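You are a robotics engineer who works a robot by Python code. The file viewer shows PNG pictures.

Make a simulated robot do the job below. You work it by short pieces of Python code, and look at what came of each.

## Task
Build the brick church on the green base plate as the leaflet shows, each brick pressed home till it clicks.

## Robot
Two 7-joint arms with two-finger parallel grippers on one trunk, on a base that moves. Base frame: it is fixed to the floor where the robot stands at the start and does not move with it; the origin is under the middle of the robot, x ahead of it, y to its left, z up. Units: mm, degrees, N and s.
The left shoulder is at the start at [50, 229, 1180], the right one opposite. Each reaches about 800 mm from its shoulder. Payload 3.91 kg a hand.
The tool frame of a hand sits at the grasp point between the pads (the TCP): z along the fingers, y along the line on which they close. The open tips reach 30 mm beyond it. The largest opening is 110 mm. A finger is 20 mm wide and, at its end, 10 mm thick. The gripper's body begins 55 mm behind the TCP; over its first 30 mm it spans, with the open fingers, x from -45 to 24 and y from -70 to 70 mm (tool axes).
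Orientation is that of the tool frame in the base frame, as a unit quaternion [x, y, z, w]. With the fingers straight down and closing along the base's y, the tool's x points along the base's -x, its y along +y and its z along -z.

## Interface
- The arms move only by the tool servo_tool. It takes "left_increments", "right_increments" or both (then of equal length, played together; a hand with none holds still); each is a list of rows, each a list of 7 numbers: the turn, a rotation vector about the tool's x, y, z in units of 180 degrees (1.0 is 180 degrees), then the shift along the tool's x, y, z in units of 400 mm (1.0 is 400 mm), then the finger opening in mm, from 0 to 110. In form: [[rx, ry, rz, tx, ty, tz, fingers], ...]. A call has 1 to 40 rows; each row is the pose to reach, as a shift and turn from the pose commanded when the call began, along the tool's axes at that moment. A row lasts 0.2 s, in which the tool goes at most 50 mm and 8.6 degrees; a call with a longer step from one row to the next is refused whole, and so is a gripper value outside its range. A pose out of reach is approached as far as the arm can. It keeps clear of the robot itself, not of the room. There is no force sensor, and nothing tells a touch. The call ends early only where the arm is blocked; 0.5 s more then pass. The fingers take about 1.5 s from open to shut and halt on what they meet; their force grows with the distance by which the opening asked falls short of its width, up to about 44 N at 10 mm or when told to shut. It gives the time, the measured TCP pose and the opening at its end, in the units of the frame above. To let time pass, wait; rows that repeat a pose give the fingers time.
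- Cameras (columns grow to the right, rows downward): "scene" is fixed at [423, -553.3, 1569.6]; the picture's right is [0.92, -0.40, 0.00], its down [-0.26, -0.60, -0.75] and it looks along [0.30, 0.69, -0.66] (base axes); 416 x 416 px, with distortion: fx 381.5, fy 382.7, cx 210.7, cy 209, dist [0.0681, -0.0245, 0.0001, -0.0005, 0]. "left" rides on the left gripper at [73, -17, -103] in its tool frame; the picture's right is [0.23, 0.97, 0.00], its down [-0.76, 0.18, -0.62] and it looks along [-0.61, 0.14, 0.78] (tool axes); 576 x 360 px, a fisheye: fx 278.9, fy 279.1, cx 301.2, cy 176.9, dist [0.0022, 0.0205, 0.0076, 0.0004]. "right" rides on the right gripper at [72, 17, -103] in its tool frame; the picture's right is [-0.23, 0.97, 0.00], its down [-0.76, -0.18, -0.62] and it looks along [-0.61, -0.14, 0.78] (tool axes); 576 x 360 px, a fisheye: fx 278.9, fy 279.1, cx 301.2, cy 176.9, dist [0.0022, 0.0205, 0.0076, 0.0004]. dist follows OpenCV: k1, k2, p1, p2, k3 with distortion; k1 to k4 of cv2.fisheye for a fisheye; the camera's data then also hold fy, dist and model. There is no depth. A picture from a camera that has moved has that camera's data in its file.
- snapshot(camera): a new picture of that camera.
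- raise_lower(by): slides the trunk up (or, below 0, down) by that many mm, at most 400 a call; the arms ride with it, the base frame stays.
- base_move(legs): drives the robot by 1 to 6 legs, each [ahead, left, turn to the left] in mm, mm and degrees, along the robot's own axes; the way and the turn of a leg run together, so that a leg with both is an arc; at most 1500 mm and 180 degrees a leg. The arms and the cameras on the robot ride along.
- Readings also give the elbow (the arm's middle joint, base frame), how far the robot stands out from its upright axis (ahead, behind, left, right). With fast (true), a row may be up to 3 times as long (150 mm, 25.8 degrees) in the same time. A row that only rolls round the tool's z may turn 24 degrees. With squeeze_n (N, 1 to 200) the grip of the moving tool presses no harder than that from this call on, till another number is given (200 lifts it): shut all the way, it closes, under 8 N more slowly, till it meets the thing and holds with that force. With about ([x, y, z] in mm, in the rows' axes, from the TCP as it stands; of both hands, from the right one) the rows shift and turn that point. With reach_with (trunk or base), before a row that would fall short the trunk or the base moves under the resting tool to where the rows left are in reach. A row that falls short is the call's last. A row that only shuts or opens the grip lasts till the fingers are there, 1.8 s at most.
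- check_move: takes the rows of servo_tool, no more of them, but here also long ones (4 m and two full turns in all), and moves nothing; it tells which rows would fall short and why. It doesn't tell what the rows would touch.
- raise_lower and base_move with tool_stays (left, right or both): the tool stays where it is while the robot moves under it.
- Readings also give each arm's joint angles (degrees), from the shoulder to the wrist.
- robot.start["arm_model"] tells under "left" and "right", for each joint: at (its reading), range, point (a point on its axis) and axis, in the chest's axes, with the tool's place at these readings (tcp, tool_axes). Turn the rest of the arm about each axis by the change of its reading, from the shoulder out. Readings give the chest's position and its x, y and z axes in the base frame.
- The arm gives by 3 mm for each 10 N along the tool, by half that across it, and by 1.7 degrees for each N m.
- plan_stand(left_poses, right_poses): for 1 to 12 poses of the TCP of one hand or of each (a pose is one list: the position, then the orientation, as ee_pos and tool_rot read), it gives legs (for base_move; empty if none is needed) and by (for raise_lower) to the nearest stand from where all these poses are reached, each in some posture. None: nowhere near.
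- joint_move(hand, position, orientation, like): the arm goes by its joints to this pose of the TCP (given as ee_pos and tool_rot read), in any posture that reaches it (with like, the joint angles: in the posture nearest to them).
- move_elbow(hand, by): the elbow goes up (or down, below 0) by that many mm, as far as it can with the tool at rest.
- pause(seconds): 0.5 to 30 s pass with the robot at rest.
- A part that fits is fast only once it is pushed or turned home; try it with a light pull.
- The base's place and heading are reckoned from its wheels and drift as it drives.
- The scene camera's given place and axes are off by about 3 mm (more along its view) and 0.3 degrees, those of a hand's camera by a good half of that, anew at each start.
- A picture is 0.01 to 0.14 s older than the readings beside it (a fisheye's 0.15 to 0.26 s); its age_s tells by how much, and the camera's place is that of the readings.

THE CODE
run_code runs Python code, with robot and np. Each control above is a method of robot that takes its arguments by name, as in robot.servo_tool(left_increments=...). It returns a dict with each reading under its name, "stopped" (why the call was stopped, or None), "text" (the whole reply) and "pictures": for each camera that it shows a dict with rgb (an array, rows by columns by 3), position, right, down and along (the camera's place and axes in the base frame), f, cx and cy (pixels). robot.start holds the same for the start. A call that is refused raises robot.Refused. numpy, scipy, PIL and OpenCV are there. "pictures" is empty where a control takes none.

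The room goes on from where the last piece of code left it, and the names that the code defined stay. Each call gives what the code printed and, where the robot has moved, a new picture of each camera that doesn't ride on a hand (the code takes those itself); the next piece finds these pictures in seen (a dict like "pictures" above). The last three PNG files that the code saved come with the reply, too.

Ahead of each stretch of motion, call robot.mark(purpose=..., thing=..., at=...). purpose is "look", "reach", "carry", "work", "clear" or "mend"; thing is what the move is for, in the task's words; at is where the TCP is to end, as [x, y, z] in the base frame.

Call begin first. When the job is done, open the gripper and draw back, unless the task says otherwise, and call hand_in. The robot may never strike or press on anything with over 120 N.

Request:
begin()

```text
The code runs in /workdir/runs/start0.
time_s: 0.0
left_ee_pos: [387.7, 321.3, 1182.9]
left_tool_rot: [-0.002, 1.0, 0.0, 0.0]
left_opening: 109.8
left_joint angles: [-18.9, 125.9, 35.4, 106.2, 125.6, -91.0, 33.5]
left_elbow: [125.8, 472.8, 1357.3]
right_ee_pos: [416.0, 4.8, 1183.9]
right_tool_rot: [0.0, 1.0, 0.0, 0.0]
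right_opening: 109.9
right_joint angles: [103.7, 10.0, -71.1, 85.2, -77.4, 111.8, -100.2]
right_elbow: [349.0, -261.1, 1262.1]
trunk travel left (down, up): [-400.0, 103.0]
robot x, y, heading: [-1.8, -2.3, 0.1]
stands out: [461.0, 295.0, 548.0, 329.0]
chest position: [-0.4, -0.3, 1181.0]
chest axes: [[1.0, 0.0, 0.0], [0.0, 1.0, 0.0], [0.0, 0.0, 1.0]]
at 0 s; pictures: scene
```

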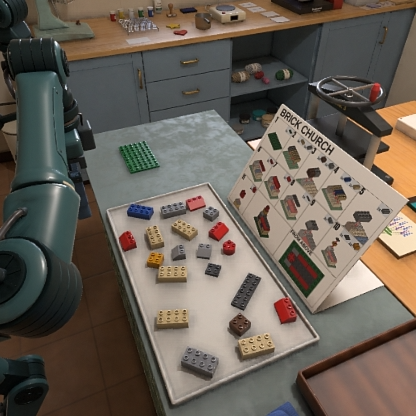

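```python
from PIL import Image
import cv2, json
print({k:(v if k not in('pictures',) else list(v.keys())) for k,v in robot.start.items()})
P={}
for c in ['scene','left','right']:
    r=robot.snapshot(camera=c)
    p=r['pictures'][c]
    P[c]=p
    print(c,{k:v for k,v in p.items() if k!='rgb'})
    im=Image.fromarray(p['rgb'])
    im.resize((im.width*2,im.height*2),Image.LANCZOS).save(f'{c}.png')
```

```text
{'stopped': None, 'text': 'time_s: 0.0\nleft_ee_pos: [387.7, 321.3, 1182.9]\nleft_tool_rot: [-0.002, 1.0, 0.0, 0.0]\nleft_opening: 109.8\nleft_joint angles: [-18.9, 125.9, 35.4, 106.2, 125.6, -91.0, 33.5]\nleft_elbow: [125.8, 472.8, 1357.3]\nright_ee_pos: [416.0, 4.8, 1183.9]\nright_tool_rot: [0.0, 1.0, 0.0, 0.0]\nright_opening: 109.9\nright_joint angles: [103.7, 10.0, -71.1, 85.2, -77.4, 111.8, -100.2]\nright_elbow: [349.0, -261.1, 1262.1]\ntrunk travel left (down, up): [-400.0, 103.0]\nrobot x, y, heading: [-1.8, -2.3, 0.1]\nstands out: [461.0, 295.0, 548.0, 329.0]\nchest position: [-0.4, -0.3, 1181.0]\nchest axes: [[1.0, 0.0, 0.0], [0.0, 1.0, 0.0], [0.0, 0.0, 1.0]]', 'time_s': 0.0, 'left_ee_pos': [387.7, 321.3, 1182.9], 'left_tool_rot': [-0.002, 1.0, 0.0, 0.0], 'left_opening': 109.8, 'left_joint angles': [-18.9, 125.9, 35.4, 106.2, 125.6, -91.0, 33.5], 'left_elbow': [125.8, 472.8, 1357.3], 'right_ee_pos': [416.0, 4.8, 1183.9], 'right_tool_rot': [0.0, 1.0, 0.0, 0.0], 'right_opening': 109.9, 'right_joint angles': [103.7, 10.0, -71.1, 85.2, -77.4, 111.8, -100.2], 'right_elbow': [349.0, -261.1, 1262.1], 'trunk travel left (down, up)': [-400.0, 103.0], 'robot x, y, heading': [-1.8, -2.3, 0.1], 'stands out': [461.0, 295.0, 548.0, 329.0], 'chest position': [-0.4, -0.3, 1181.0], 'chest axes': [[1.0, 0.0, 0.0], [0.0, 1.0, 0.0], [0.0, 0.0, 1.0]], 'pictures': ['scene', 'right',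 'left'], 'arm_model': {'left': {'at': [-18.85, 125.88, 35.36, 106.16, 125.65, -91.05, 33.53], 'range': [[-66.0, 170.0], [-23.0, 147.0], [-147.0, 147.0], [2.0, 144.0], [-164.0, 164.0], [-115.0, 115.0], [-172.0, 172.0]], 'point': [[50.0, 164.6, 0.0], [50.0, 229.0, 0.0], [67.6, 304.3, 51.6], [127.2, 473.4, 175.6], [216.0, 434.1, 189.0], [386.2, 321.6, 192.8], [386.2, 321.6, 137.8]], 'axis': [[0.0, -1.0, 0.0], [0.9463, 0.0, -0.3231], [-0.1894, -0.8102, -0.5547], [0.3342, 0.478, -0.8123], [-0.8341, 0.5514, -0.0187], [-0.5515, -0.8342, -0.0003], [-0.0006, 0.0, 1.0]], 'slides': [False, False, False, False, False, False, False], 'tcp': [386.3, 321.7, 2.8], 'tool_axes': [[-1.0, -0.0011, -0.0006], [-0.0011, 1.0, 0.0], [0.0006, 0.0, -1.0]]}, 'right': {'at': [103.69, 10.05, -71.12, 85.15, -77.42, 111.83, -100.19], 'range': [[-66.0, 170.0], [-23.0, 147.0], [-147.0, 147.0], [2.0, 144.0], [-164.0, 164.0], [-115.0, 115.0], [-172.0, 172.0]], 'point': [[50.0, -164.6, 0.0], [50.0, -229.0, 0.0], [139.0, -245.2, 21.7], [348.3, -264.4, 79.3], [383.0, -181.8, 119.0], [416.5, 4.6, 194.9], [416.5, 4.6, 139.9]], 'axis': [[0.0, -1.0, 0.0], [0.2366, 0.0, -0.9716], [0.9567, -0.1744, 0.233], [-0.2787, -0.3186, 0.906], [0.1643, 0.9137, 0.3718], [-0.9842, 0.1771, -0.0001], [0.0001, 0.0, -1.0]], 'slides': [False, False, False, False, False, False, False], 'tcp': [416.5, 4.6, 4.9], 'tool_axes': [[-1.0, 0.0002, -0.0001], [0.0002, 1.0, 0.0], [0.0001, 0.0, -1.0]]}}}
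scene {'position': array([ 423. , -553.3, 1569.6]), 'right': array([ 0.9157, -0.4018,  0.    ]), 'down': array([-0.2639, -0.6014, -0.7541]), 'along': array([ 0.303 ,  0.6905, -0.6568]), 'f': 381.5, 'cx': 210.7, 'cy': 209.0, 'fy': 382.7, 'dist': array([ 0.0681, -0.0245,  0.0001, -0.0005,  0.    ]), 'model': 'radial', 'age_s': 0.089}
left {'position': array([ 314.5,  304.5, 1285.7]), 'right': array([-2.295e-01,  9.733e-01,  6.000e-04]), 'down': array([0.7614, 0.1791, 0.623 ]), 'along': array([ 0.6063,  0.1435, -0.7822]), 'f': 278.9, 'cx': 301.2, 'cy': 176.9, 'fy': 279.1, 'dist': array([0.0022, 0.0205, 0.0076, 0.0004]), 'model': 'fisheye', 'age_s': 0.157}
right {'position': array([ 344.3,   21.7, 1289.3]), 'right': array([2.271e-01, 9.739e-01, 2.000e-04]), 'down': array([ 0.7623, -0.1779,  0.6223]), 'along': array([ 0.6061, -0.1411, -0.7828]), 'f': 278.9, 'cx': 301.2, 'cy': 176.9, 'fy': 279.1, 'dist': array([0.0022, 0.0205, 0.0076, 0.0004]), 'model': 'fisheye', 'age_s': 0.219}
at 0 s; pictures: scene.png, left.png, right.png
```

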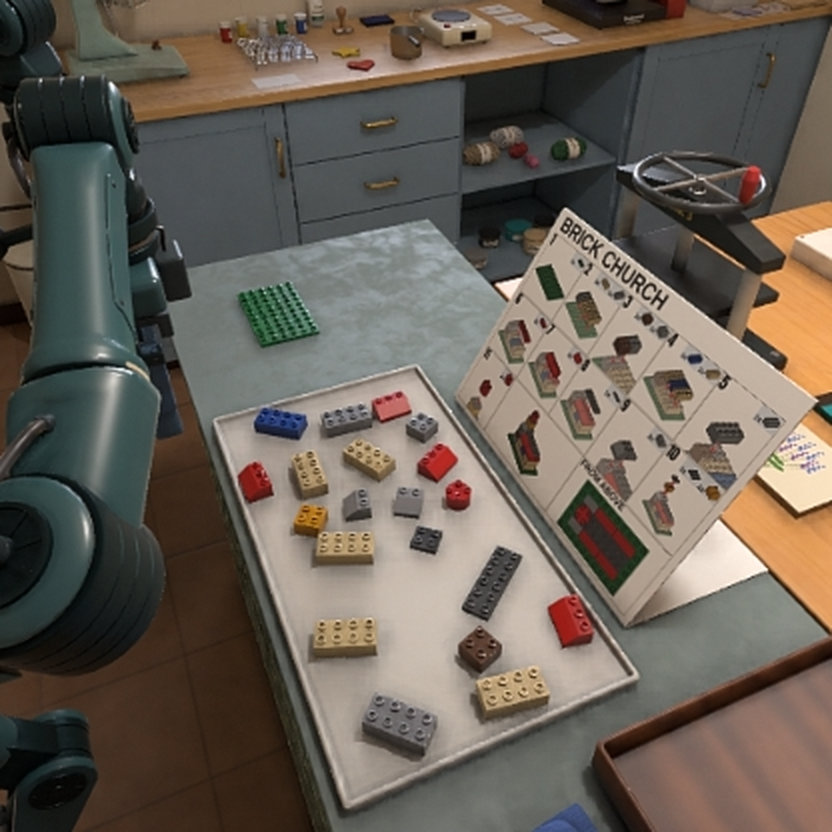

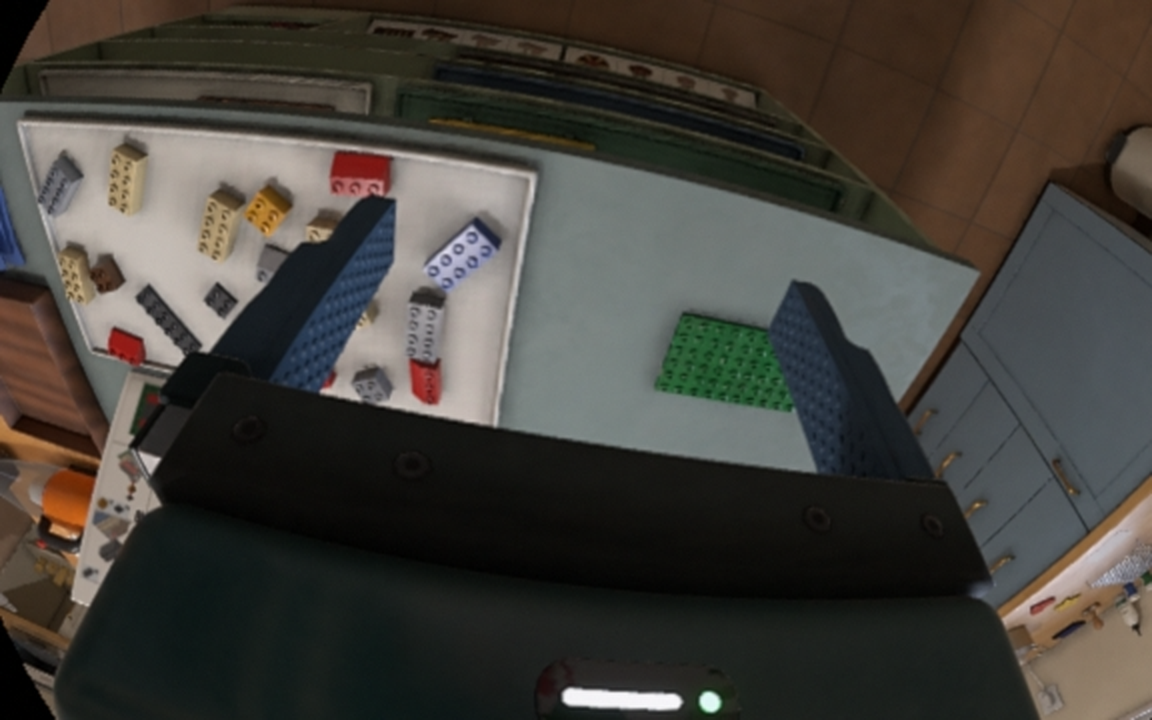

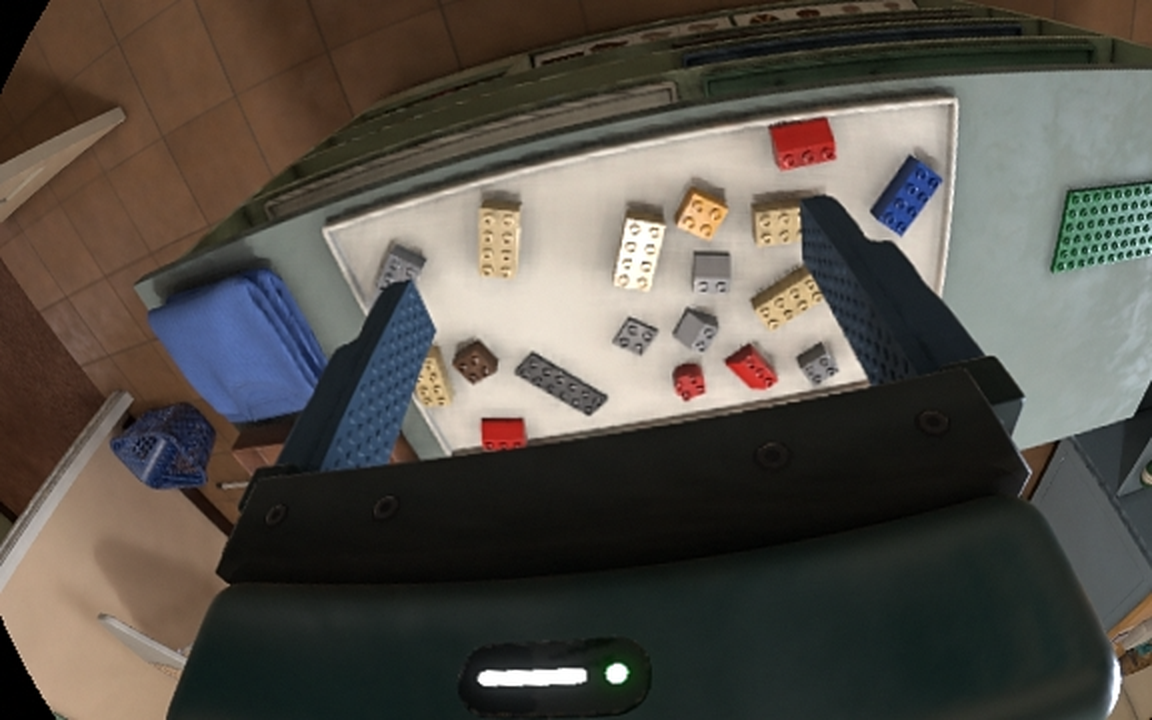

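```python
from scipy.spatial.transform import Rotation as Rot
from scipy.optimize import least_squares
def camR(p): return np.stack([p['right'],p['down'],p['along']],1)
def proj(p,X):
    X=np.atleast_2d(np.asarray(X,float))
    Xc=(X-p['position'])@camR(p)
    d=p['dist']
    if p['model']=='fisheye':
        r=np.hypot(Xc[:,0],Xc[:,1]); th=np.arctan2(r,Xc[:,2])
        td=th*(1+d[0]*th**2+d[1]*th**4+d[2]*th**6+d[3]*th**8)
        s=td/np.maximum(r,1e-9)
        x=Xc[:,0]*s;y=Xc[:,1]*s
    else:
        a=Xc[:,0]/Xc[:,2];b=Xc[:,1]/Xc[:,2];r2=a*a+b*b
        k=1+d[0]*r2+d[1]*r2**2+d[4]*r2**3
        x=a*k+2*d[2]*a*b+d[3]*(r2+2*a*a);y=b*k+d[2]*(r2+2*b*b)+2*d[3]*a*b
    return np.stack([p['f']*x+p['cx'],p['fy']*y+p['cy']],1)
def ray(p,uv):
    uv=np.atleast_2d(np.asarray(uv,float)); d=p['dist']
    x=(uv[:,0]-p['cx'])/p['f'];y=(uv[:,1]-p['cy'])/p['fy']
    if p['model']=='fisheye':
        td=np.hypot(x,y); th=td.copy()
        for _ in range(15):
            f=th*(1+d[0]*th**2+d[1]*th**4+d[2]*th**6+d[3]*th**8)-td
            fp=1+3*d[0]*th**2+5*d[1]*th**4+7*d[2]*th**6+9*d[3]*th**8
            th-=f/fp
        s=np.sin(th)/np.maximum(td,1e-9)
        v=np.stack([x*s,y*s,np.cos(th)],1)
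    else:
        a=x.copy();b=y.copy()
        for _ in range(30):
            r2=a*a+b*b;k=1+d[0]*r2+d[1]*r2**2+d[4]*r2**3
            a=(x-2*d[2]*a*b-d[3]*(r2+2*a*a))/k;b=(y-d[2]*(r2+2*b*b)-2*d[3]*a*b)/k
        v=np.stack([a,b,np.ones_like(a)],1);v/=np.linalg.norm(v,axis=1)[:,None]
    return v@camR(p).T
def onz(p,uv,z):
    v=ray(p,uv); t=(z-p['position'][2])/v[:,2]
    return p['position']+v*t[:,None]
def tri(obs):
    A=np.zeros((3,3));b=np.zeros(3)
    for p,uv in obs:
        v=ray(p,uv)[0];M=np.eye(3)-np.outer(v,v);A+=M;b+=M@p['position']
    X=np.linalg.solve(A,b)
    return X,[np.round(proj(p,X)[0]-uv,1) for p,uv in obs]
def crop(p,x0,y0,x1,y1,s,name):
    im=Image.fromarray(p['rgb'] if isinstance(p,dict) else p).crop((x0,y0,x1,y1)); im.resize((int(im.width*s),int(im.height*s)),Image.BICUBIC).save(name)
acc=[]
for i in range(8):
    acc.append(robot.snapshot(camera='scene')['pictures']['scene']['rgb'].astype(float))
print(np.std(acc,0).mean())
S=dict(P['scene']);S['rgb']=np.mean(acc,0).round().astype(np.uint8)
crop(S,220,95,416,320,5,'a.png')
crop(S,100,170,325,410,5,'b.png')
# triangulate some points
print(tri([(P['scene'],(212/2,419/2)),(P['left'],(538/2,170/2)),(P['right'],(957/2,93/2))]))
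print(tri([(P['scene'],(347/2,811/2)),(P['left'],(18/2,116/2)),(P['right'],(322/2,225/2))]))
print(tri([(P['scene'],(262/2,347/2)),(P['left'],(683/2,313/2)),(P['right'],(1066/2,190/2))]))
print(tri([(P['scene'],(320/2,332/2)),(P['left'],(655/2,387/2)),(P['right'],(1052/2,270/2))]))
```

```text
0.6907691698295239
(array([472.27550662, 291.36391112, 871.7841747 ]), [array([-2.1,  1.4]), array([0.6, 1.9]), array([0.1, 2.4])])
(array([ 474.15869075, -266.21916499,  868.36814098]), [array([-2.3,  1.2]), array([0.9, 0.5]), array([-0.1,  1.9])])
(array([583.5205161 , 447.2393708 , 857.95585319]), [array([-1.2,  1.3]), array([0.7, 1.1]), array([-0. ,  1.8])])
(array([679.28274888, 449.24415434, 858.71852963]), [array([-1.3,  1.3]), array([1.1, 1.6]), array([-0.8,  1.5])])
at 0 s; pictures: a.png, b.png
```

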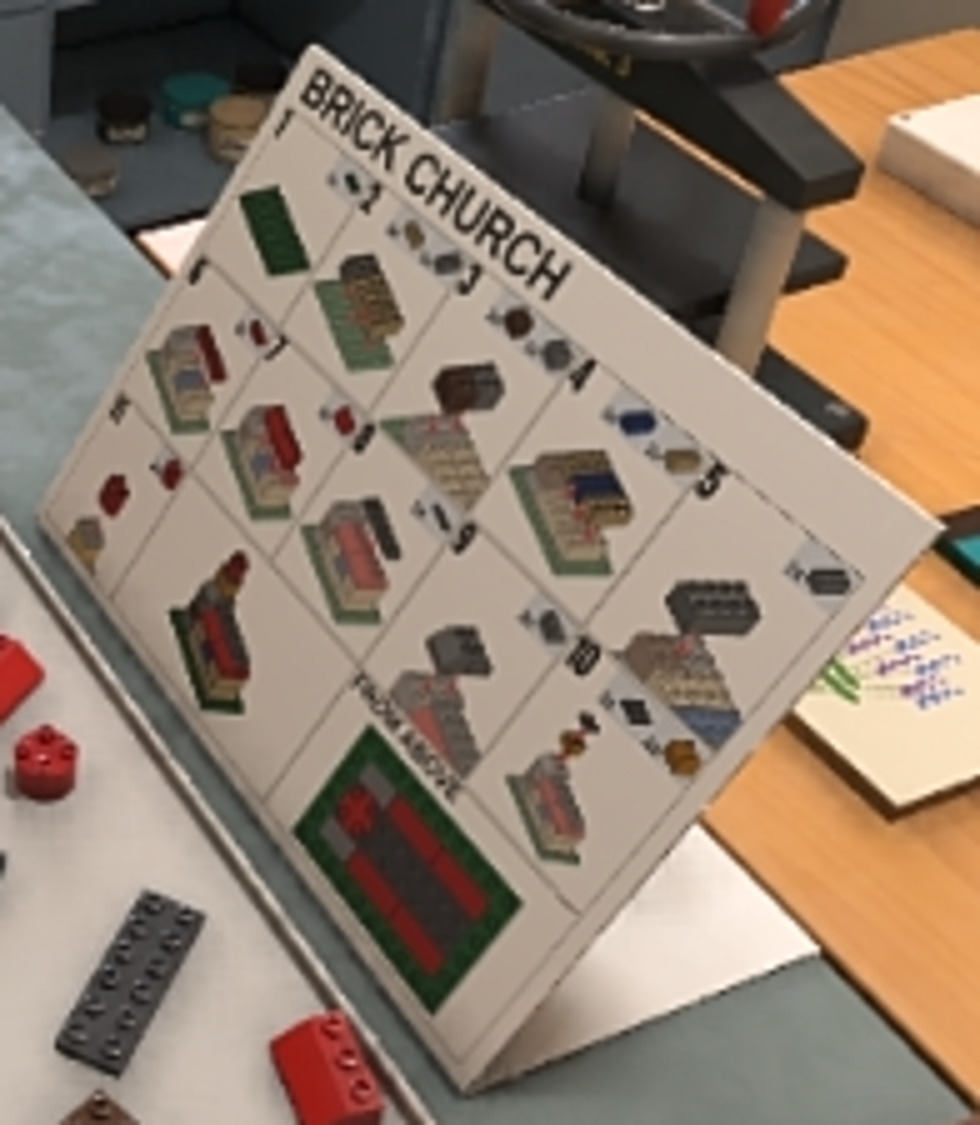

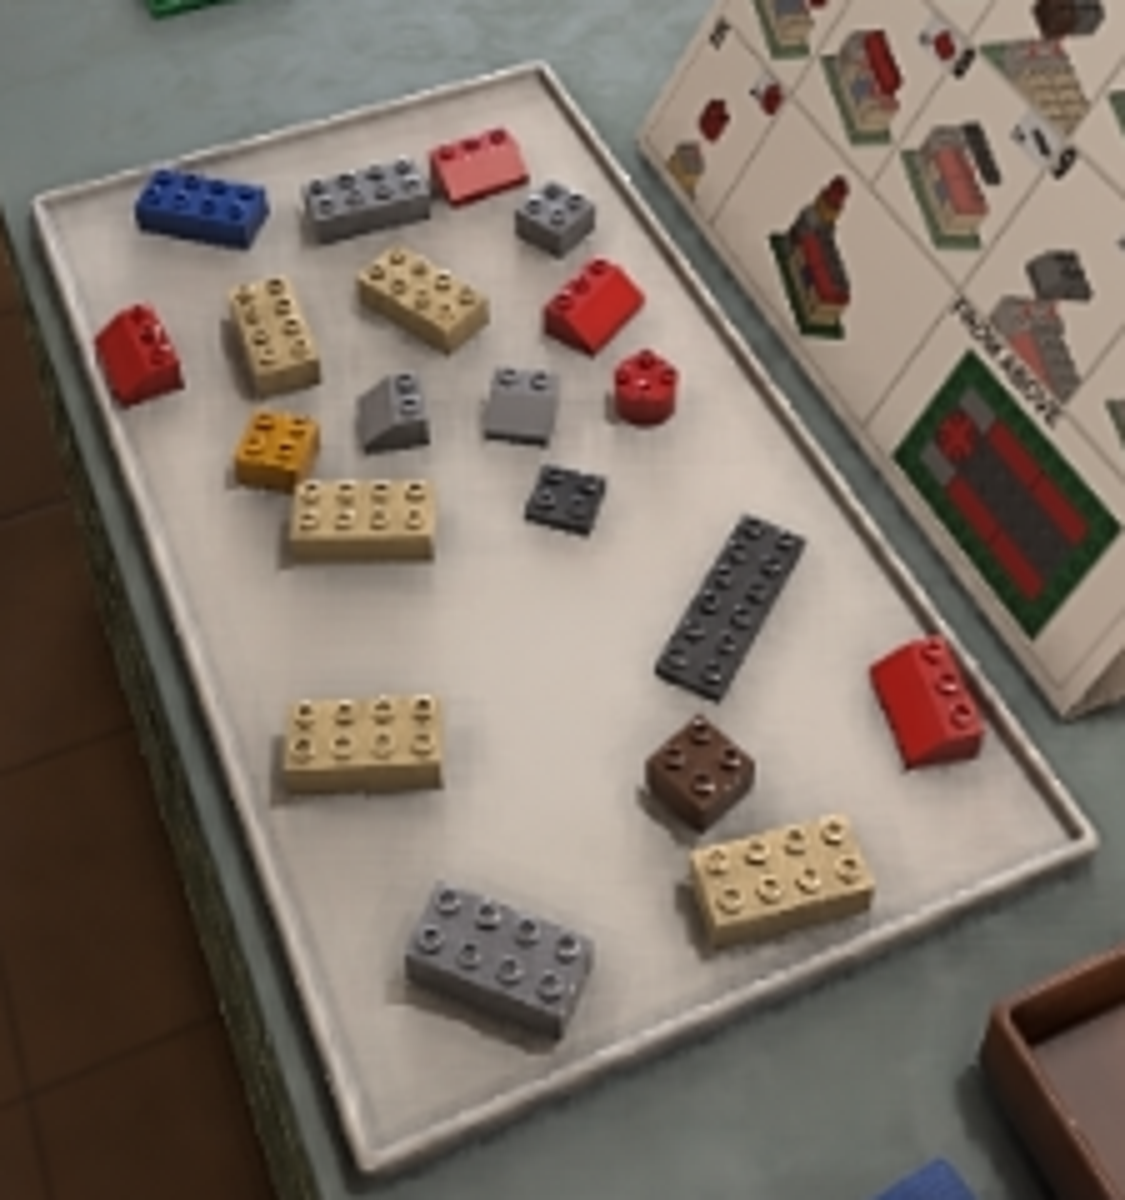

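```python
# leaflet corners in scene (crop a.png scale 5 from 220,95)
cs=np.array([[310,45],[945,525],[468,1092],[38,522]])/5+[220,95]-0.5
v=ray(S,cs)
# fit rectangle
def rect(q):
    o=q[:3];yaw,tilt,w,h=q[3:]
    u=np.array([np.sin(yaw),-np.cos(yaw),0]); n=np.array([np.cos(yaw),np.sin(yaw),0])
    up=n*np.sin(tilt)+np.array([0,0,np.cos(tilt)])
    return np.array([o+up*h,o+up*h+u*w,o+u*w,o]),u,up
def res(q):
    return np.r_[(proj(S,rect(q)[0])-cs).ravel(),q[2]-856]
s=least_squares(res,[800,200,856,0,0.3,420,297]);print(s.x,s.fun.round(1));LC,Lu,Lup=rect(s.x);print(LC)
def rectify(p,o,u,v,w,h,sc):
    gx,gy=np.meshgrid(np.arange(int(w*sc))/sc,np.arange(int(h*sc))/sc)
    X=o+gx.reshape(-1,1)*u+gy.reshape(-1,1)*v
    uv=proj(p,X).astype(np.float32).reshape(gx.shape+(2,))
    return cv2.remap(p['rgb'],uv[...,0],uv[...,1],cv2.INTER_CUBIC)
Image.fromarray(rectify(S,LC[0],Lu,-Lup,s.x[5],s.x[6],3.5)).save('a.png')
```

```text
[8.14227658e+02 2.19986530e+02 8.56000000e+02 8.77538851e-03
 5.10160158e-01 4.23879441e+02 3.05513112e+02] [ 0.3  0.1 -0.2 -0.2  0.2  0.3 -0.2 -0.2  0. ]
[[ 963.40916534  221.29568971 1122.61100044]
 [ 967.12882438 -202.56743062 1122.61100044]
 [ 817.94731671 -203.87658991  856.        ]
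 [ 814.22765768  219.98653041  856.        ]]
at 0 s; pictures: a.png
```

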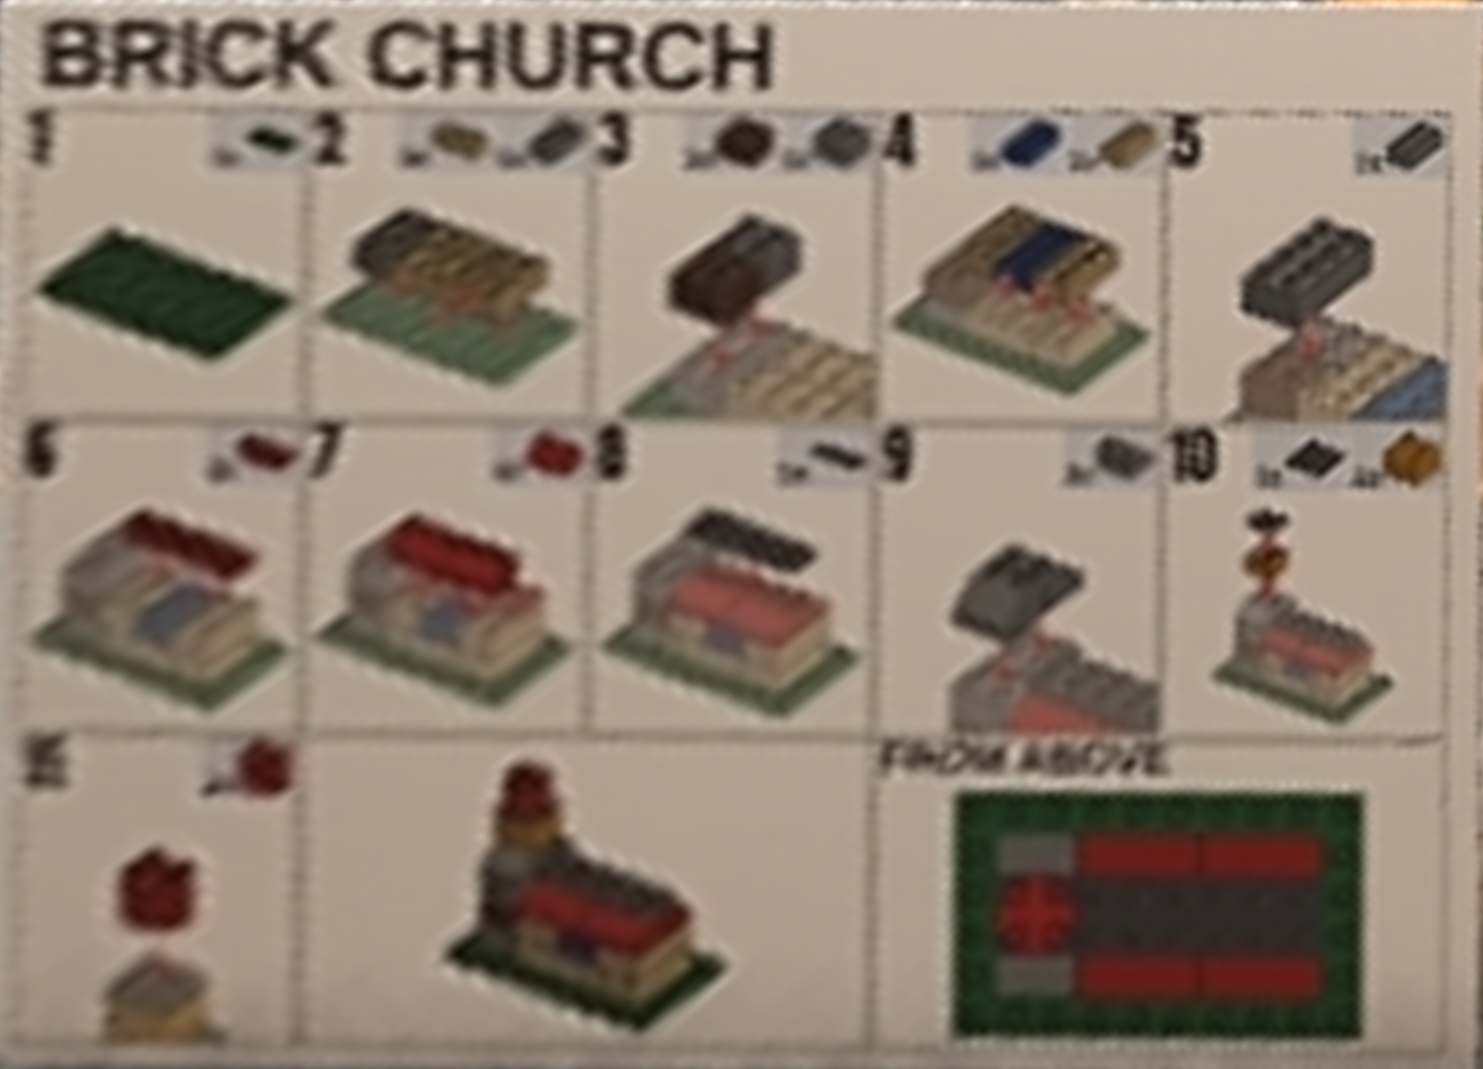

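```python
def top(p,x0,x1,y0,y1,z,sc,name=None):
    # picture: up = +x, left = +y
    im=rectify(p,np.array([x1,y1,z],float),np.array([0,-1.,0]),np.array([-1.,0,0]),y1-y0,x1-x0,sc)
    im=np.ascontiguousarray(im)
    if name:
        o=im.copy()
        for x in range(int(np.ceil(x0/50))*50,int(x1),50):
            cv2.line(o,(0,int((x1-x)*sc)),(12,int((x1-x)*sc)),(255,255,0),1);cv2.putText(o,str(x),(14,int((x1-x)*sc)+4),0,0.4,(255,255,0),1)
        for y in range(int(np.ceil(y0/50))*50,int(y1),50):
            cv2.line(o,(int((y1-y)*sc),0),(int((y1-y)*sc),12),(255,255,0),1);cv2.putText(o,str(y),(int((y1-y)*sc)-12,24),0,0.4,(255,255,0),1)
        Image.fromarray(o).save(name)
    return im
top(S,400,850,-320,680,875,1.6,'a.png')
top(P['right'],400,850,-320,680,875,1.6,'b.png')
g=lambda im,ga=0.55:(255*(im/255.)**ga).astype(np.uint8)
crop(g(S['rgb']),0,200,200,416,5,'c.png')
for z in (0,100,200,300): print(z,onz(S,[[47,378],[20,358],[42,410]],z).round())
print('floor/cabinet line',onz(S,[[160,415],[130,320],[110,255]],0).round())
print('table edge',onz(S,[[170,415],[140,325],[85,155]],856).round())
print('floor line left cam',onz(P['left'],np.array([[240,8],[500,22],[760,88]])/2,0).round())
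```

```text
0 [[111. 404.   0.]
 [ 16. 541.   0.]
 [ 82. 283.   0.]]
100 [[131. 343. 100.]
 [ 42. 471. 100.]
 [104. 230. 100.]]
200 [[151. 282. 200.]
 [ 68. 401. 200.]
 [126. 177. 200.]]
300 [[171. 221. 300.]
 [ 94. 332. 300.]
 [147. 123. 300.]]
floor/cabinet line [[489.  79.   0.]
 [486. 528.   0.]
 [489. 968.   0.]]
table edge [[ 469. -273.  856.]
 [ 468.  -82.  856.]
 [ 476.  619.  856.]]
floor line left cam [[ 482. -545.    0.]
 [ 459.  109.    0.]
 [ 466.  714.    0.]]
at 0 s; pictures: a.png, b.png, c.png
```

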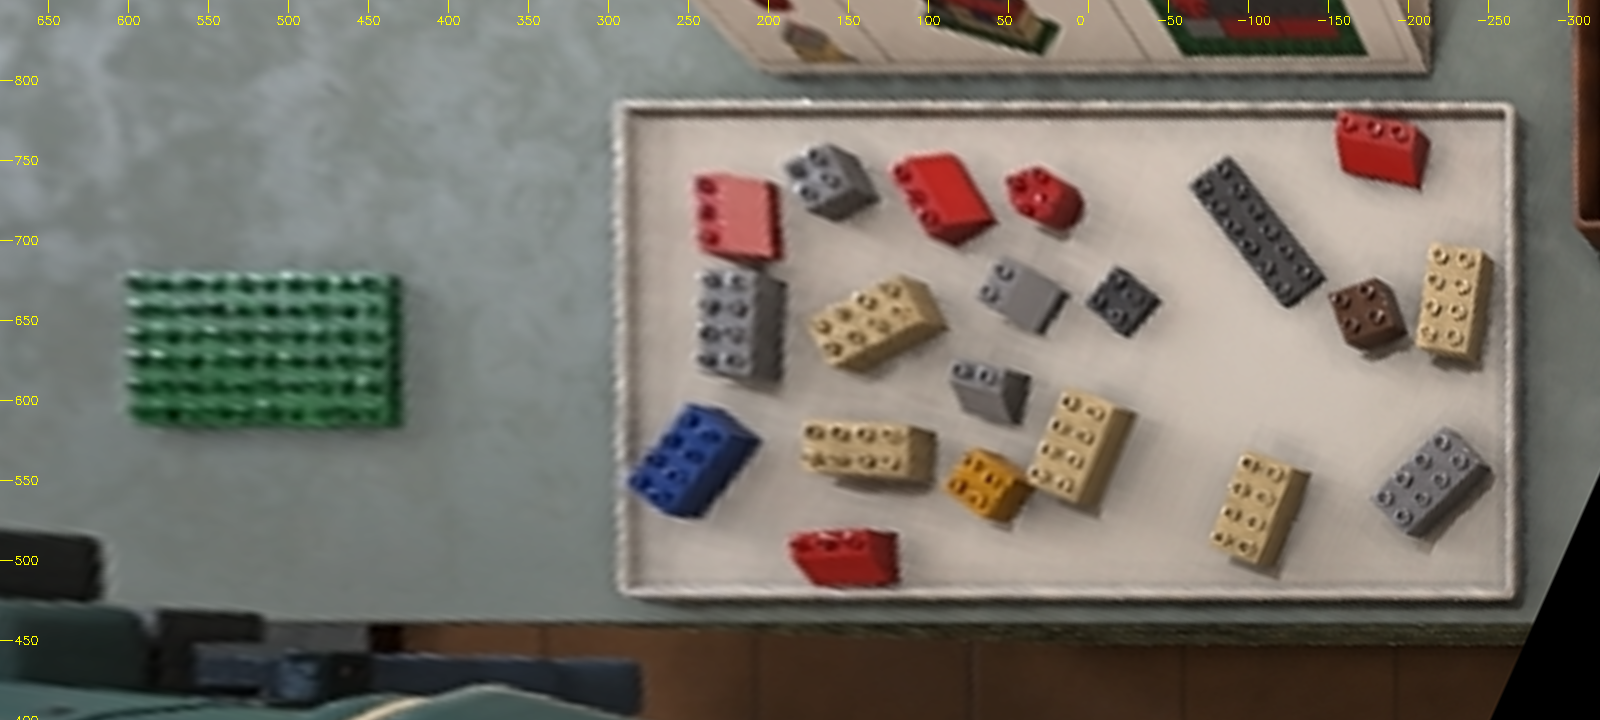

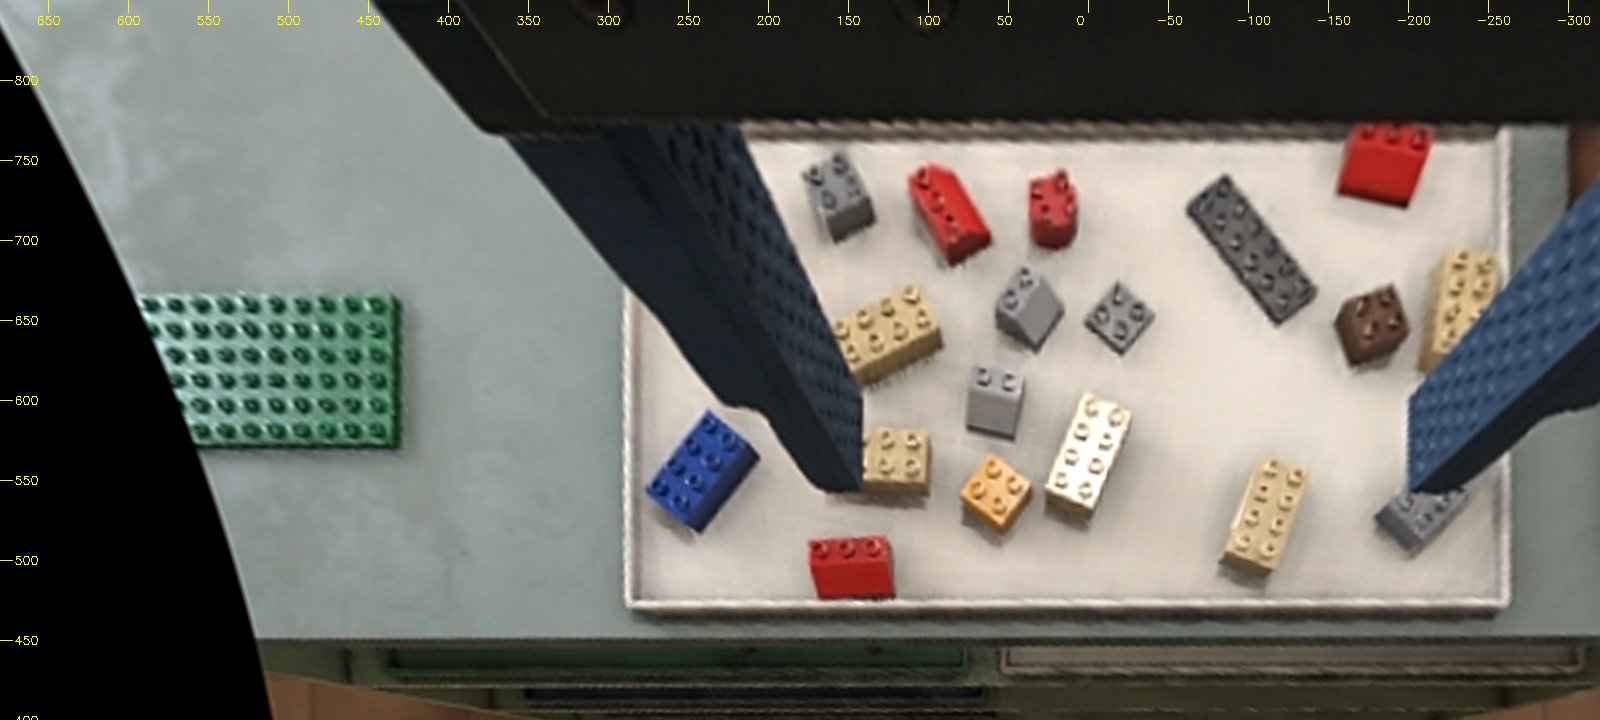

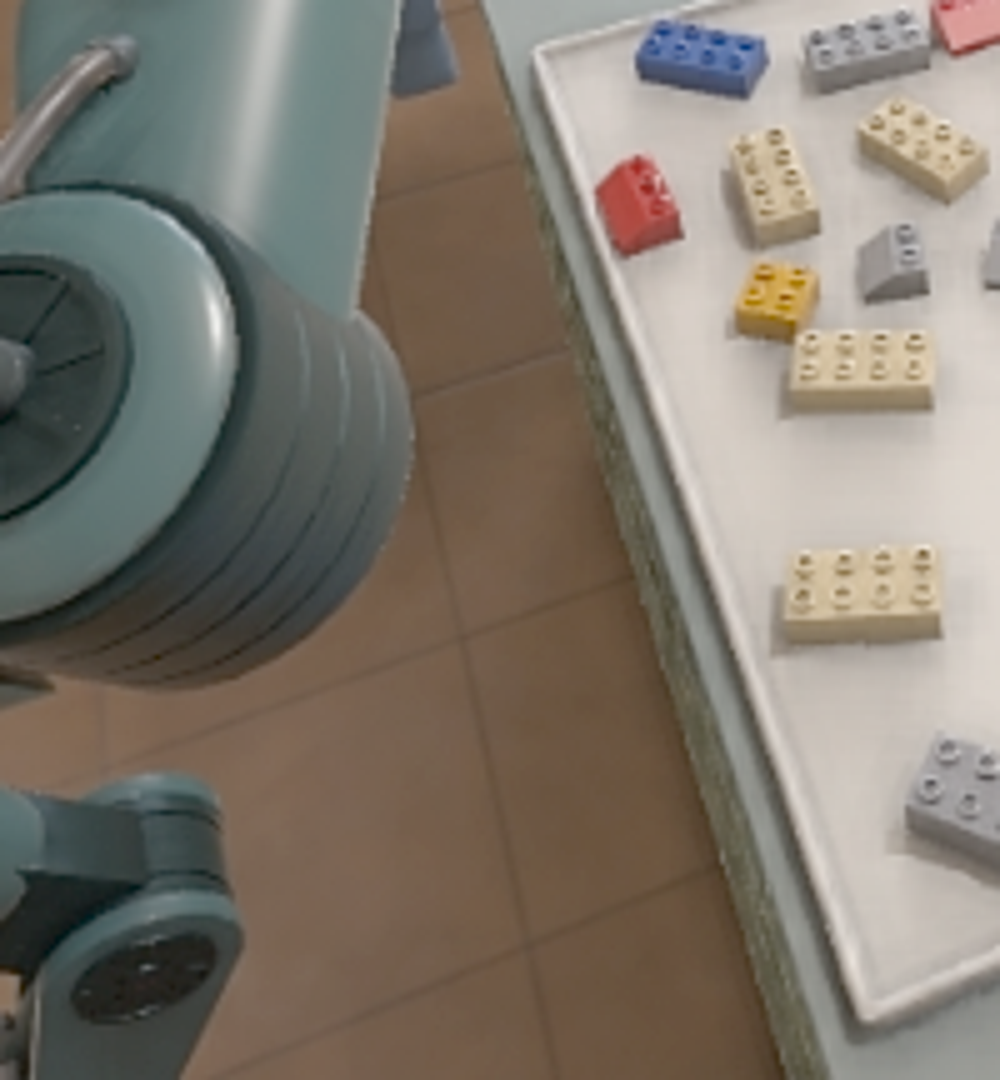

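```python
AM=robot.start['arm_model']
def fk(h,q,full=False):
    m=AM[h];R=np.eye(3);t=np.zeros(3);pts=[];axs=[]
    for i in range(7):
        a=np.array(m['axis'][i]);a=a/np.linalg.norm(a);p=np.array(m['point'][i])
        pts.append(R@p+t);axs.append(R@a)
        Ri=Rot.from_rotvec(a*np.radians(q[i]-m['at'][i])).as_matrix()
        t=R@(p-Ri@p)+t;R=R@Ri
    pos=R@np.array(m['tcp'])+t;Rt=R@np.array(m['tool_axes']).T
    return (pos,Rt,np.array(pts),np.array(axs)) if full else (pos,Rt)
def Rdown(yaw,pitch=0):
    # yaw 0: closing along base y, camera on the robot side. pitch>0 tips the fingers forward
    return (Rot.from_euler('z',yaw,degrees=True)*Rot.from_euler('y',-pitch,degrees=True)).as_matrix()@np.diag([-1.,1,-1])
def quat(R): return Rot.from_matrix(R).as_quat()
def pose7(p,R): return [float(x) for x in np.r_[p,quat(R)]]
print(fk('left',robot.start['left_joint angles'],True)[2].round())
for h in ('left','right'):
    pts=np.array(AM[h]['point']);print(h,np.linalg.norm(pts[3]-pts[1]),np.linalg.norm(pts[5]-pts[3]))
    print([ (e,round(np.linalg.norm(fk(h,np.r_[AM[h]['at'][:3],e,AM[h]['at'][4:]],True)[2][5]-pts[1]))) for e in (2,10,20,30,40,60)])
def ps(**k):
    r=robot.plan_stand(**k);return r['text'] if isinstance(r,dict) else r
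plate=[pose7([630,520,900],Rdown(90)),pose7([630,470,900],Rdown(0)),pose7([630,570,1020],Rdown(0))]
print(ps(left_poses=plate))
print(ps(right_poses=plate))
print(ps(left_poses=plate+[pose7([735,160,895],Rdown(0)),pose7([725,30,895],Rdown(0))]))
print(ps(left_poses=plate+[pose7([755,-180,895],Rdown(0))]))
print(ps(left_poses=plate+[pose7([660,-225,895],Rdown(0))]))
print(ps(right_poses=plate+[pose7([660,-225,895],Rdown(0))]))
```

```text
[[ 50. 165.   0.]
 [ 50. 229.   0.]
 [ 68. 304.  52.]
 [127. 473. 176.]
 [216. 434. 189.]
 [386. 321. 193.]
 [386. 321. 138.]]
left 310.6872382316338 300.69931825662655
[(2, 611), (10, 611), (20, 608), (30, 600), (40, 587), (60, 548)]
right 310.68398735692836 300.62534823264656
[(2, 611), (10, 611), (20, 608), (30, 600), (40, 587), (60, 548)]
legs: [[150.0, 150.0, 0.0]]
by: 0.0
legs: [[150.0, 600.0, 0.0]]
by: 0.0
legs: [[150.0, 75.0, 0.0], [0.0, 0.0, -30.0]]
by: 0.0
legs: [[150.0, 75.0, 0.0], [0.0, 0.0, -60.0]]
by: 0.0
legs: [[150.0, 75.0, 0.0], [0.0, 0.0, -60.0]]
by: 0.0
legs: [[150.0, 225.0, 0.0], [0.0, 0.0, 60.0]]
by: 0.0
at 0 s; pictures: scene
```

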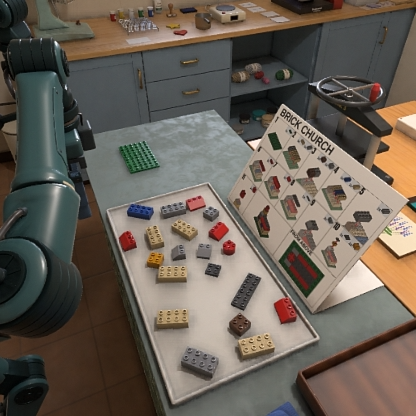

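```python
for x in (700,800,900,1000,1200):
    print(x,ps(left_poses=[pose7([x,229,900],Rdown(0))]).replace('\n',' '))
for u in (48,70,100,130):
    print(u,[onz(S,[[u,415]],z)[0].round().tolist() for z in (0,50,150,300)])
print('right side things',onz(P['right'],np.array([[120,112],[0,165],[120,392],[165,410],[135,280],[0,560]])/2,0).round())
crop(g(P['right']['rgb']),0,0,576,200,2.5,'a.png')
crop(g(P['left']['rgb']),0,0,576,200,2.5,'b.png')
```

```text
700 legs: [[150.0, 0.0, 0.0], [0.0, 0.0, -15.0]] by: 0.0
800 legs: [[150.0, 75.0, 0.0], [0.0, 0.0, -30.0]] by: -100.0
900 legs: [[150.0, 150.0, 0.0], [0.0, 0.0, -60.0]] by: -100.0
1000 legs: None by: None
1200 legs: None by: None
48 [[101.0, 255.0, 0.0], [111.0, 229.0, 50.0], [132.0, 178.0, 150.0], [163.0, 101.0, 300.0]]
70 [[177.0, 220.0, 0.0], [184.0, 196.0, 50.0], [200.0, 146.0, 150.0], [224.0, 72.0, 300.0]]
100 [[280.0, 173.0, 0.0], [285.0, 150.0, 50.0], [294.0, 104.0, 150.0], [307.0, 34.0, 300.0]]
130 [[384.0, 126.0, 0.0], [385.0, 104.0, 50.0], [388.0, 61.0, 150.0], [392.0, -4.0, 300.0]]
right side things [[  182. -1341.     0.]
 [   79. -2020.     0.]
 [ 1081. -2235.     0.]
 [ 1221. -2035.     0.]
 [  672. -1681.     0.]
 [ 2521. -6586.     0.]]
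at 0 s; pictures: scene, a.png, b.png
```

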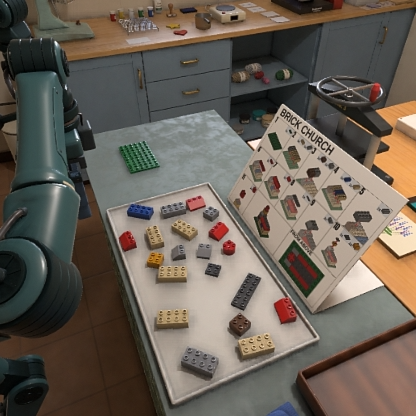

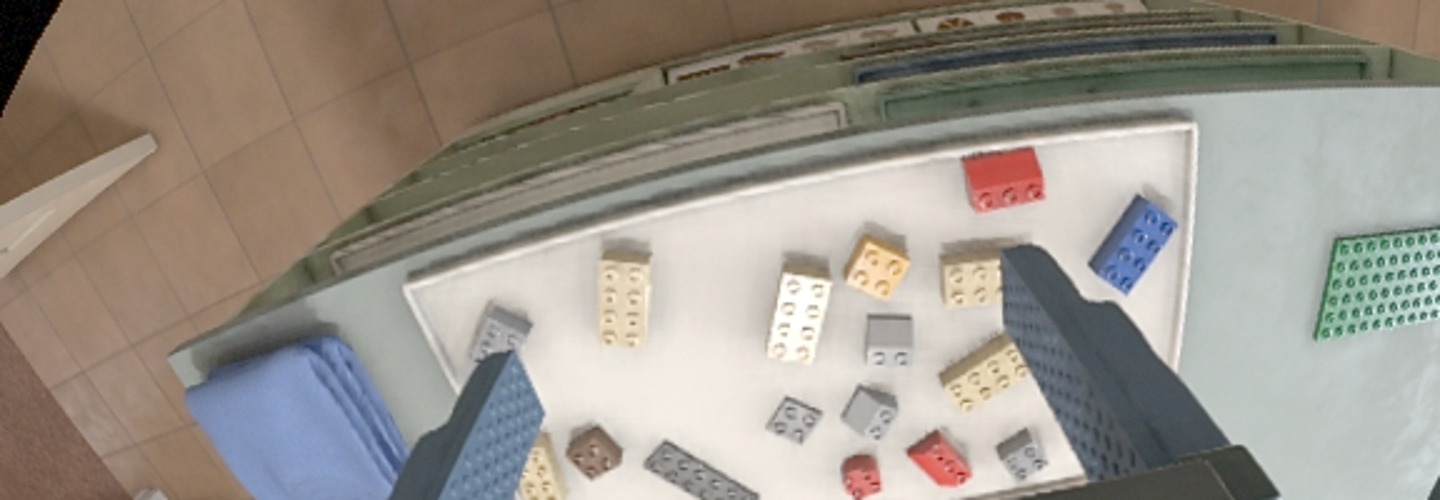

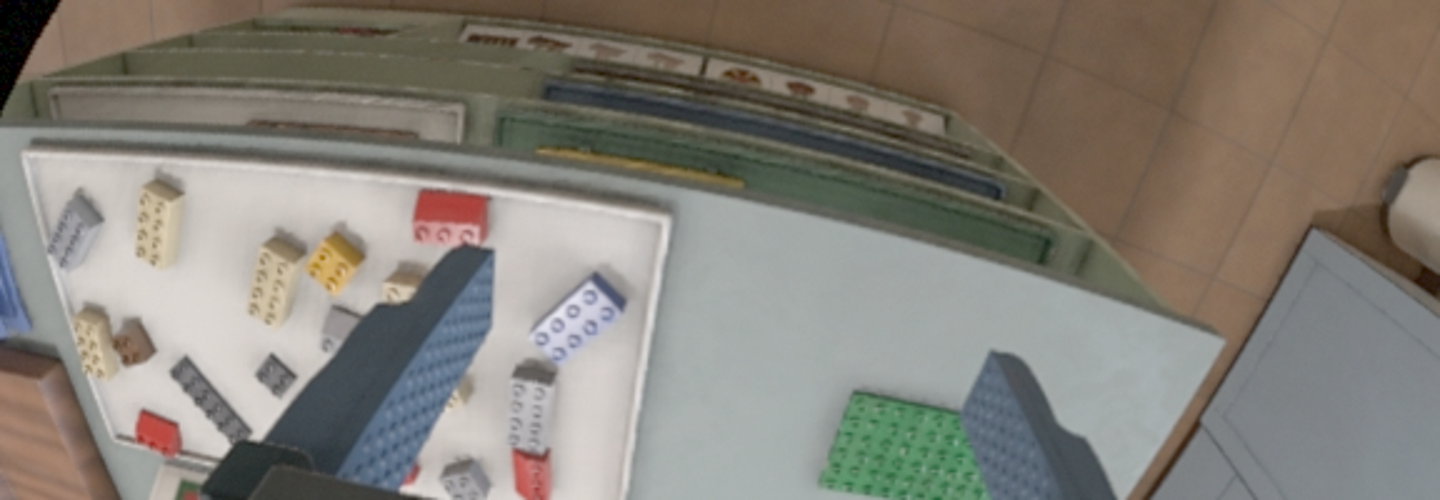

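```python
def ik(h,pos,R,q0,base=(0,0,0),zc=1181,w=0.02):
    Rb=Rot.from_euler('z',base[2],degrees=True).as_matrix();o=np.array([base[0],base[1],zc])
    pc=Rb.T@(np.asarray(pos)-o);Rc=Rb.T@R
    rg=np.array(AM[h]['range']);mid=rg.mean(1);half=(rg[:,1]-rg[:,0])/2
    def f(q):
        p,Rr=fk(h,q)
        return np.r_[p-pc,Rot.from_matrix(Rr@Rc.T).as_rotvec()*300,((q-mid)/half)**3*w*30]
    s=least_squares(f,np.clip(q0,rg[:,0]+1,rg[:,1]-1),bounds=(rg[:,0],rg[:,1]),max_nfev=60)
    return s.x,np.linalg.norm(s.fun[:6]),np.minimum(s.x-rg[:,0],rg[:,1]-s.x)
q0=np.array(robot.start['left_joint angles'])
T={'plate':[630,520,895],'plateTop':[630,570,1040],'farslope':[755,-185,895],'tanfar':[660,-228,895],'near':[500,150,895],'nearUp':[500,150,980],'blue':[560,245,895],'blueUp':[560,245,1000],'g':[548,-210,895]}
for base,zc in [((140,0,-30),1181),((140,60,-40),1181),((140,-20,-25),1181),((140,0,-30),1230)]:
    print(base,zc)
    for k,p in T.items():
        q,e,m=ik('left',p,Rdown(0),q0,base,zc);print('  ',k,q.round(),round(e,1),m.min().round())
```

```text
(140, 0, -30) 1181
   plate [-40.  54.  62.  81.  61. -99. -10.] 0.0 16.0
   plateTop [ -50.   66.   86.   71.   63. -115.  -18.] 0.0 0.0
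   farslope [-66. 147.  44.  88. 113. -50.  71.] 128.6 0.0
   tanfar [-66. 147.  49. 100. 106. -50.  85.] 140.0 0.0
   near [ 21.  91. -48. 144.  68. -74.  87.] 1.4 0.0
   nearUp [ 57.  93. -61. 144.  90. -87.  81.] 19.3 0.0
   blue [-44.  57.  38. 131.  66. -97.  48.] 0.0 13.0
   blueUp [ -46.   65.   59.  135.   85. -109.   53.] 0.0 6.0
   g [-66. 147.  52. 113. 100. -50. 101.] 123.4 0.0
(140, 60, -40) 1181
   plate [ -47.   40.   74.   93.   59. -104.   -6.] 0.0 11.0
   plateTop [ -65.   51.   98.   84.   70. -115.  -10.] 0.0 0.0
   farslope [-66. 147.  39.  83. 118. -50.  73.] 105.4 0.0
   tanfar [-66. 147.  46.  94. 110. -50.  88.] 120.6 0.0
   near [ 33.  90. -62. 144.  68. -74.  97.] 17.8 0.0
   nearUp [ 58.  93. -62. 144.  91. -87.  91.] 37.0 0.0
   blue [ -49.   48.   43.  138.   62. -100.   54.] 0.0 6.0
   blueUp [ -51.   58.   67.  142.   86. -112.   63.] 0.0 2.0
   g [-66. 147.  50. 108. 102. -50. 105.] 109.8 0.0
(140, -20, -25) 1181
   plate [-36.  61.  51.  76.  65. -96. -10.] 0.0 19.0
   plateTop [ -38.   73.   73.   65.   62. -113.  -20.] 0.0 2.0
   farslope [-66. 147.  46.  91. 111. -49.  70.] 148.1 0.0
   tanfar [-66. 147.  51. 102. 105. -49.  84.] 157.3 0.0
   near [-36. 109.   4. 142.  72. -57.  89.] 0.0 2.0
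   nearUp [ -8. 118.  -6. 144.  97. -60.  78.] 6.6 0.0
   blue [-40.  64.  31. 128.  68. -93.  47.] 0.0 16.0
   blueUp [ -41.   70.   52.  131.   85. -107.   51.] 0.0 8.0
   g [-66. 147.  53. 115.  99. -50.  99.] 137.0 0.0
(140, 0, -30) 1230
   plate [-36.  52.  55.  77.  58. -93. -12.] 0.0 22.0
   plateTop [ -43.   62.   77.   72.   60. -110.  -19.] 0.0 5.0
   farslope [-66. 147.  39.  91. 113. -43.  71.] 151.3 0.0
   tanfar [-66. 147.  44. 101. 105. -43.  86.] 162.5 0.0
   near [ -4.  83. -32. 139.  57. -73.  86.] 0.0 5.0
   nearUp [ 44.  92. -62. 144.  78. -79.  83.] 12.3 0.0
   blue [-42.  55.  28. 127.  58. -91.  46.] 0.0 17.0
   blueUp [ -46.   61.   49.  134.   75. -104.   51.] 0.0 10.0
   g [-66. 147.  46. 114.  97. -44. 102.] 146.6 0.0
at 0 s; pictures: none, as the robot has not moved
```

```python
rng=np.random.default_rng(0)
def bestik(h,p,R,base,zc,n=8):
    rg=np.array(AM[h]['range']);best=None
    seeds=[[100,10,-70,85,77,-100,100],[60,60,-40,90,70,-90,50],[-20,90,35,100,100,-90,30],[90,40,-70,60,80,-90,90],[20,50,0,80,60,-90,0]]
    for s_ in seeds:
        q,e,m=ik(h,p,R,np.array(s_,float),base,zc)
        sc=-e*10+m[[0,1,2,4,5,6]].min()
        if best is None or sc>best[0]: best=(sc,q,e,m)
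    return best[1:]
for base,zc in [((140,0,-30),1181),((140,60,-40),1181),((140,-20,-25),1181),((140,0,-30),1230),((140,30,-35),1230)]:
    print(base,zc)
    for k,p in T.items():
        q,e,m=bestik('left',p,Rdown(0),base,zc);print('  ',k,q.round(),round(e,1),m.min().round())
```

```text
(140, 0, -30) 1181
   plate [ 55. 112. -93.  81. 110. -59.  -7.] 0.0 35.0
   plateTop [ 57. 118. -72.  71. 108. -84. -16.] 0.0 29.0
   farslope [ 79.  11. -85.  39.  81. -83.  58.] 0.0 32.0
   tanfar [ 80.  12. -91.  60.  83. -82.  79.] 0.0 33.0
   near [ 30.  91. -57. 144.  68. -74.  87.] 1.4 0.0
   nearUp [ 57.  93. -61. 144.  90. -87.  81.] 19.3 0.0
   blue [ 34. 108. -66. 131.  81. -57.  60.] 0.0 13.0
   blueUp [ 51. 115. -59. 135.  98. -75.  53.] 0.0 9.0
   g [ 82.  16. -97.  88.  83. -81. 102.] 0.0 34.0
(140, 60, -40) 1181
   plate [  56.  125. -101.   93.  112.  -51.   -2.] 0.0 22.0
   plateTop [ 67. 134. -82.  84. 107. -83.  -9.] 0.0 13.0
   farslope [ 79.  17. -84.  40.  81. -83.  62.] 0.0 32.0
   tanfar [ 80.  16. -90.  57.  83. -82.  82.] 0.0 33.0
   near [ 34.  90. -63. 144.  68. -74.  97.] 17.8 0.0
   nearUp [ 58.  93. -62. 144.  91. -87.  91.] 37.0 0.0
   blue [ 37. 113. -74. 138.  76. -53.  72.] 0.0 6.0
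   blueUp [ 56. 123. -65. 142.  98. -74.  62.] 0.0 2.0
   g [ 82.  20. -96.  84.  83. -81. 105.] 0.0 34.0
(140, -20, -25) 1181
   plate [ 56. 105. -87.  76. 107. -63.  -8.] 0.0 42.0
   plateTop [ 44. 112. -61.  65. 110. -83. -18.] 0.0 32.0
   farslope [ 79.   4. -83.  32.  79. -84.  53.] 0.0 27.0
   tanfar [ 80.   7. -91.  57.  83. -82.  76.] 0.0 30.0
   near [ 34.  87. -58. 142.  69. -77.  81.] 0.0 2.0
   nearUp [ 58.  90. -61. 144.  88. -88.  79.] 6.6 0.0
   blue [ 30. 103. -59. 128.  81. -62.  56.] 0.0 16.0
   blueUp [ 44. 110. -51. 131.  98. -77.  50.] 0.0 13.0
   g [ 82.  13. -97.  87.  83. -81. 100.] 0.0 34.0
(140, 0, -30) 1230
   plate [ 48. 106. -96.  77. 117. -49. -10.] 0.0 41.0
   plateTop [ 61. 116. -82.  72. 108. -77. -15.] 0.0 31.0
   farslope [ 73.   7. -80.  31.  74. -80.  54.] 0.0 29.0
   tanfar [ 73.  10. -88.  55.  77. -80.  76.] 0.0 33.0
   near [ 20.  86. -57. 139.  58. -70.  88.] 0.0 5.0
   nearUp [ 44.  92. -62. 144.  78. -79.  83.] 12.3 0.0
   blue [ 20. 102. -62. 127.  73. -51.  64.] 0.0 17.0
   blueUp [ 41. 113. -62. 134.  90. -65.  55.] 0.0 10.0
   g [ 74.  16. -95.  84.  75. -80. 100.] 0.0 35.0
(140, 30, -35) 1230
   plate [  53.  113. -103.   84.  116.  -46.   -6.] 0.0 34.0
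   plateTop [ 64. 124. -87.  79. 108. -75. -12.] 0.0 23.0
   farslope [ 73.  10. -79.  32.  75. -80.  56.] 0.0 30.0
   tanfar [ 73.  12. -88.  54.  77. -80.  78.] 0.0 35.0
   near [ 17.  86. -56. 141.  56. -70.  95.] 0.0 3.0
   nearUp [ 44.  92. -62. 144.  78. -79.  88.] 22.0 0.0
   blue [ 30. 104. -73. 130.  70. -50.  71.] 0.0 14.0
   blueUp [ 45. 117. -67. 138.  89. -64.  60.] 0.0 6.0
   g [ 74.  17. -94.  82.  76. -79. 102.] 0.0 36.0
at 0 s; pictures: none, as the robot has not moved
```

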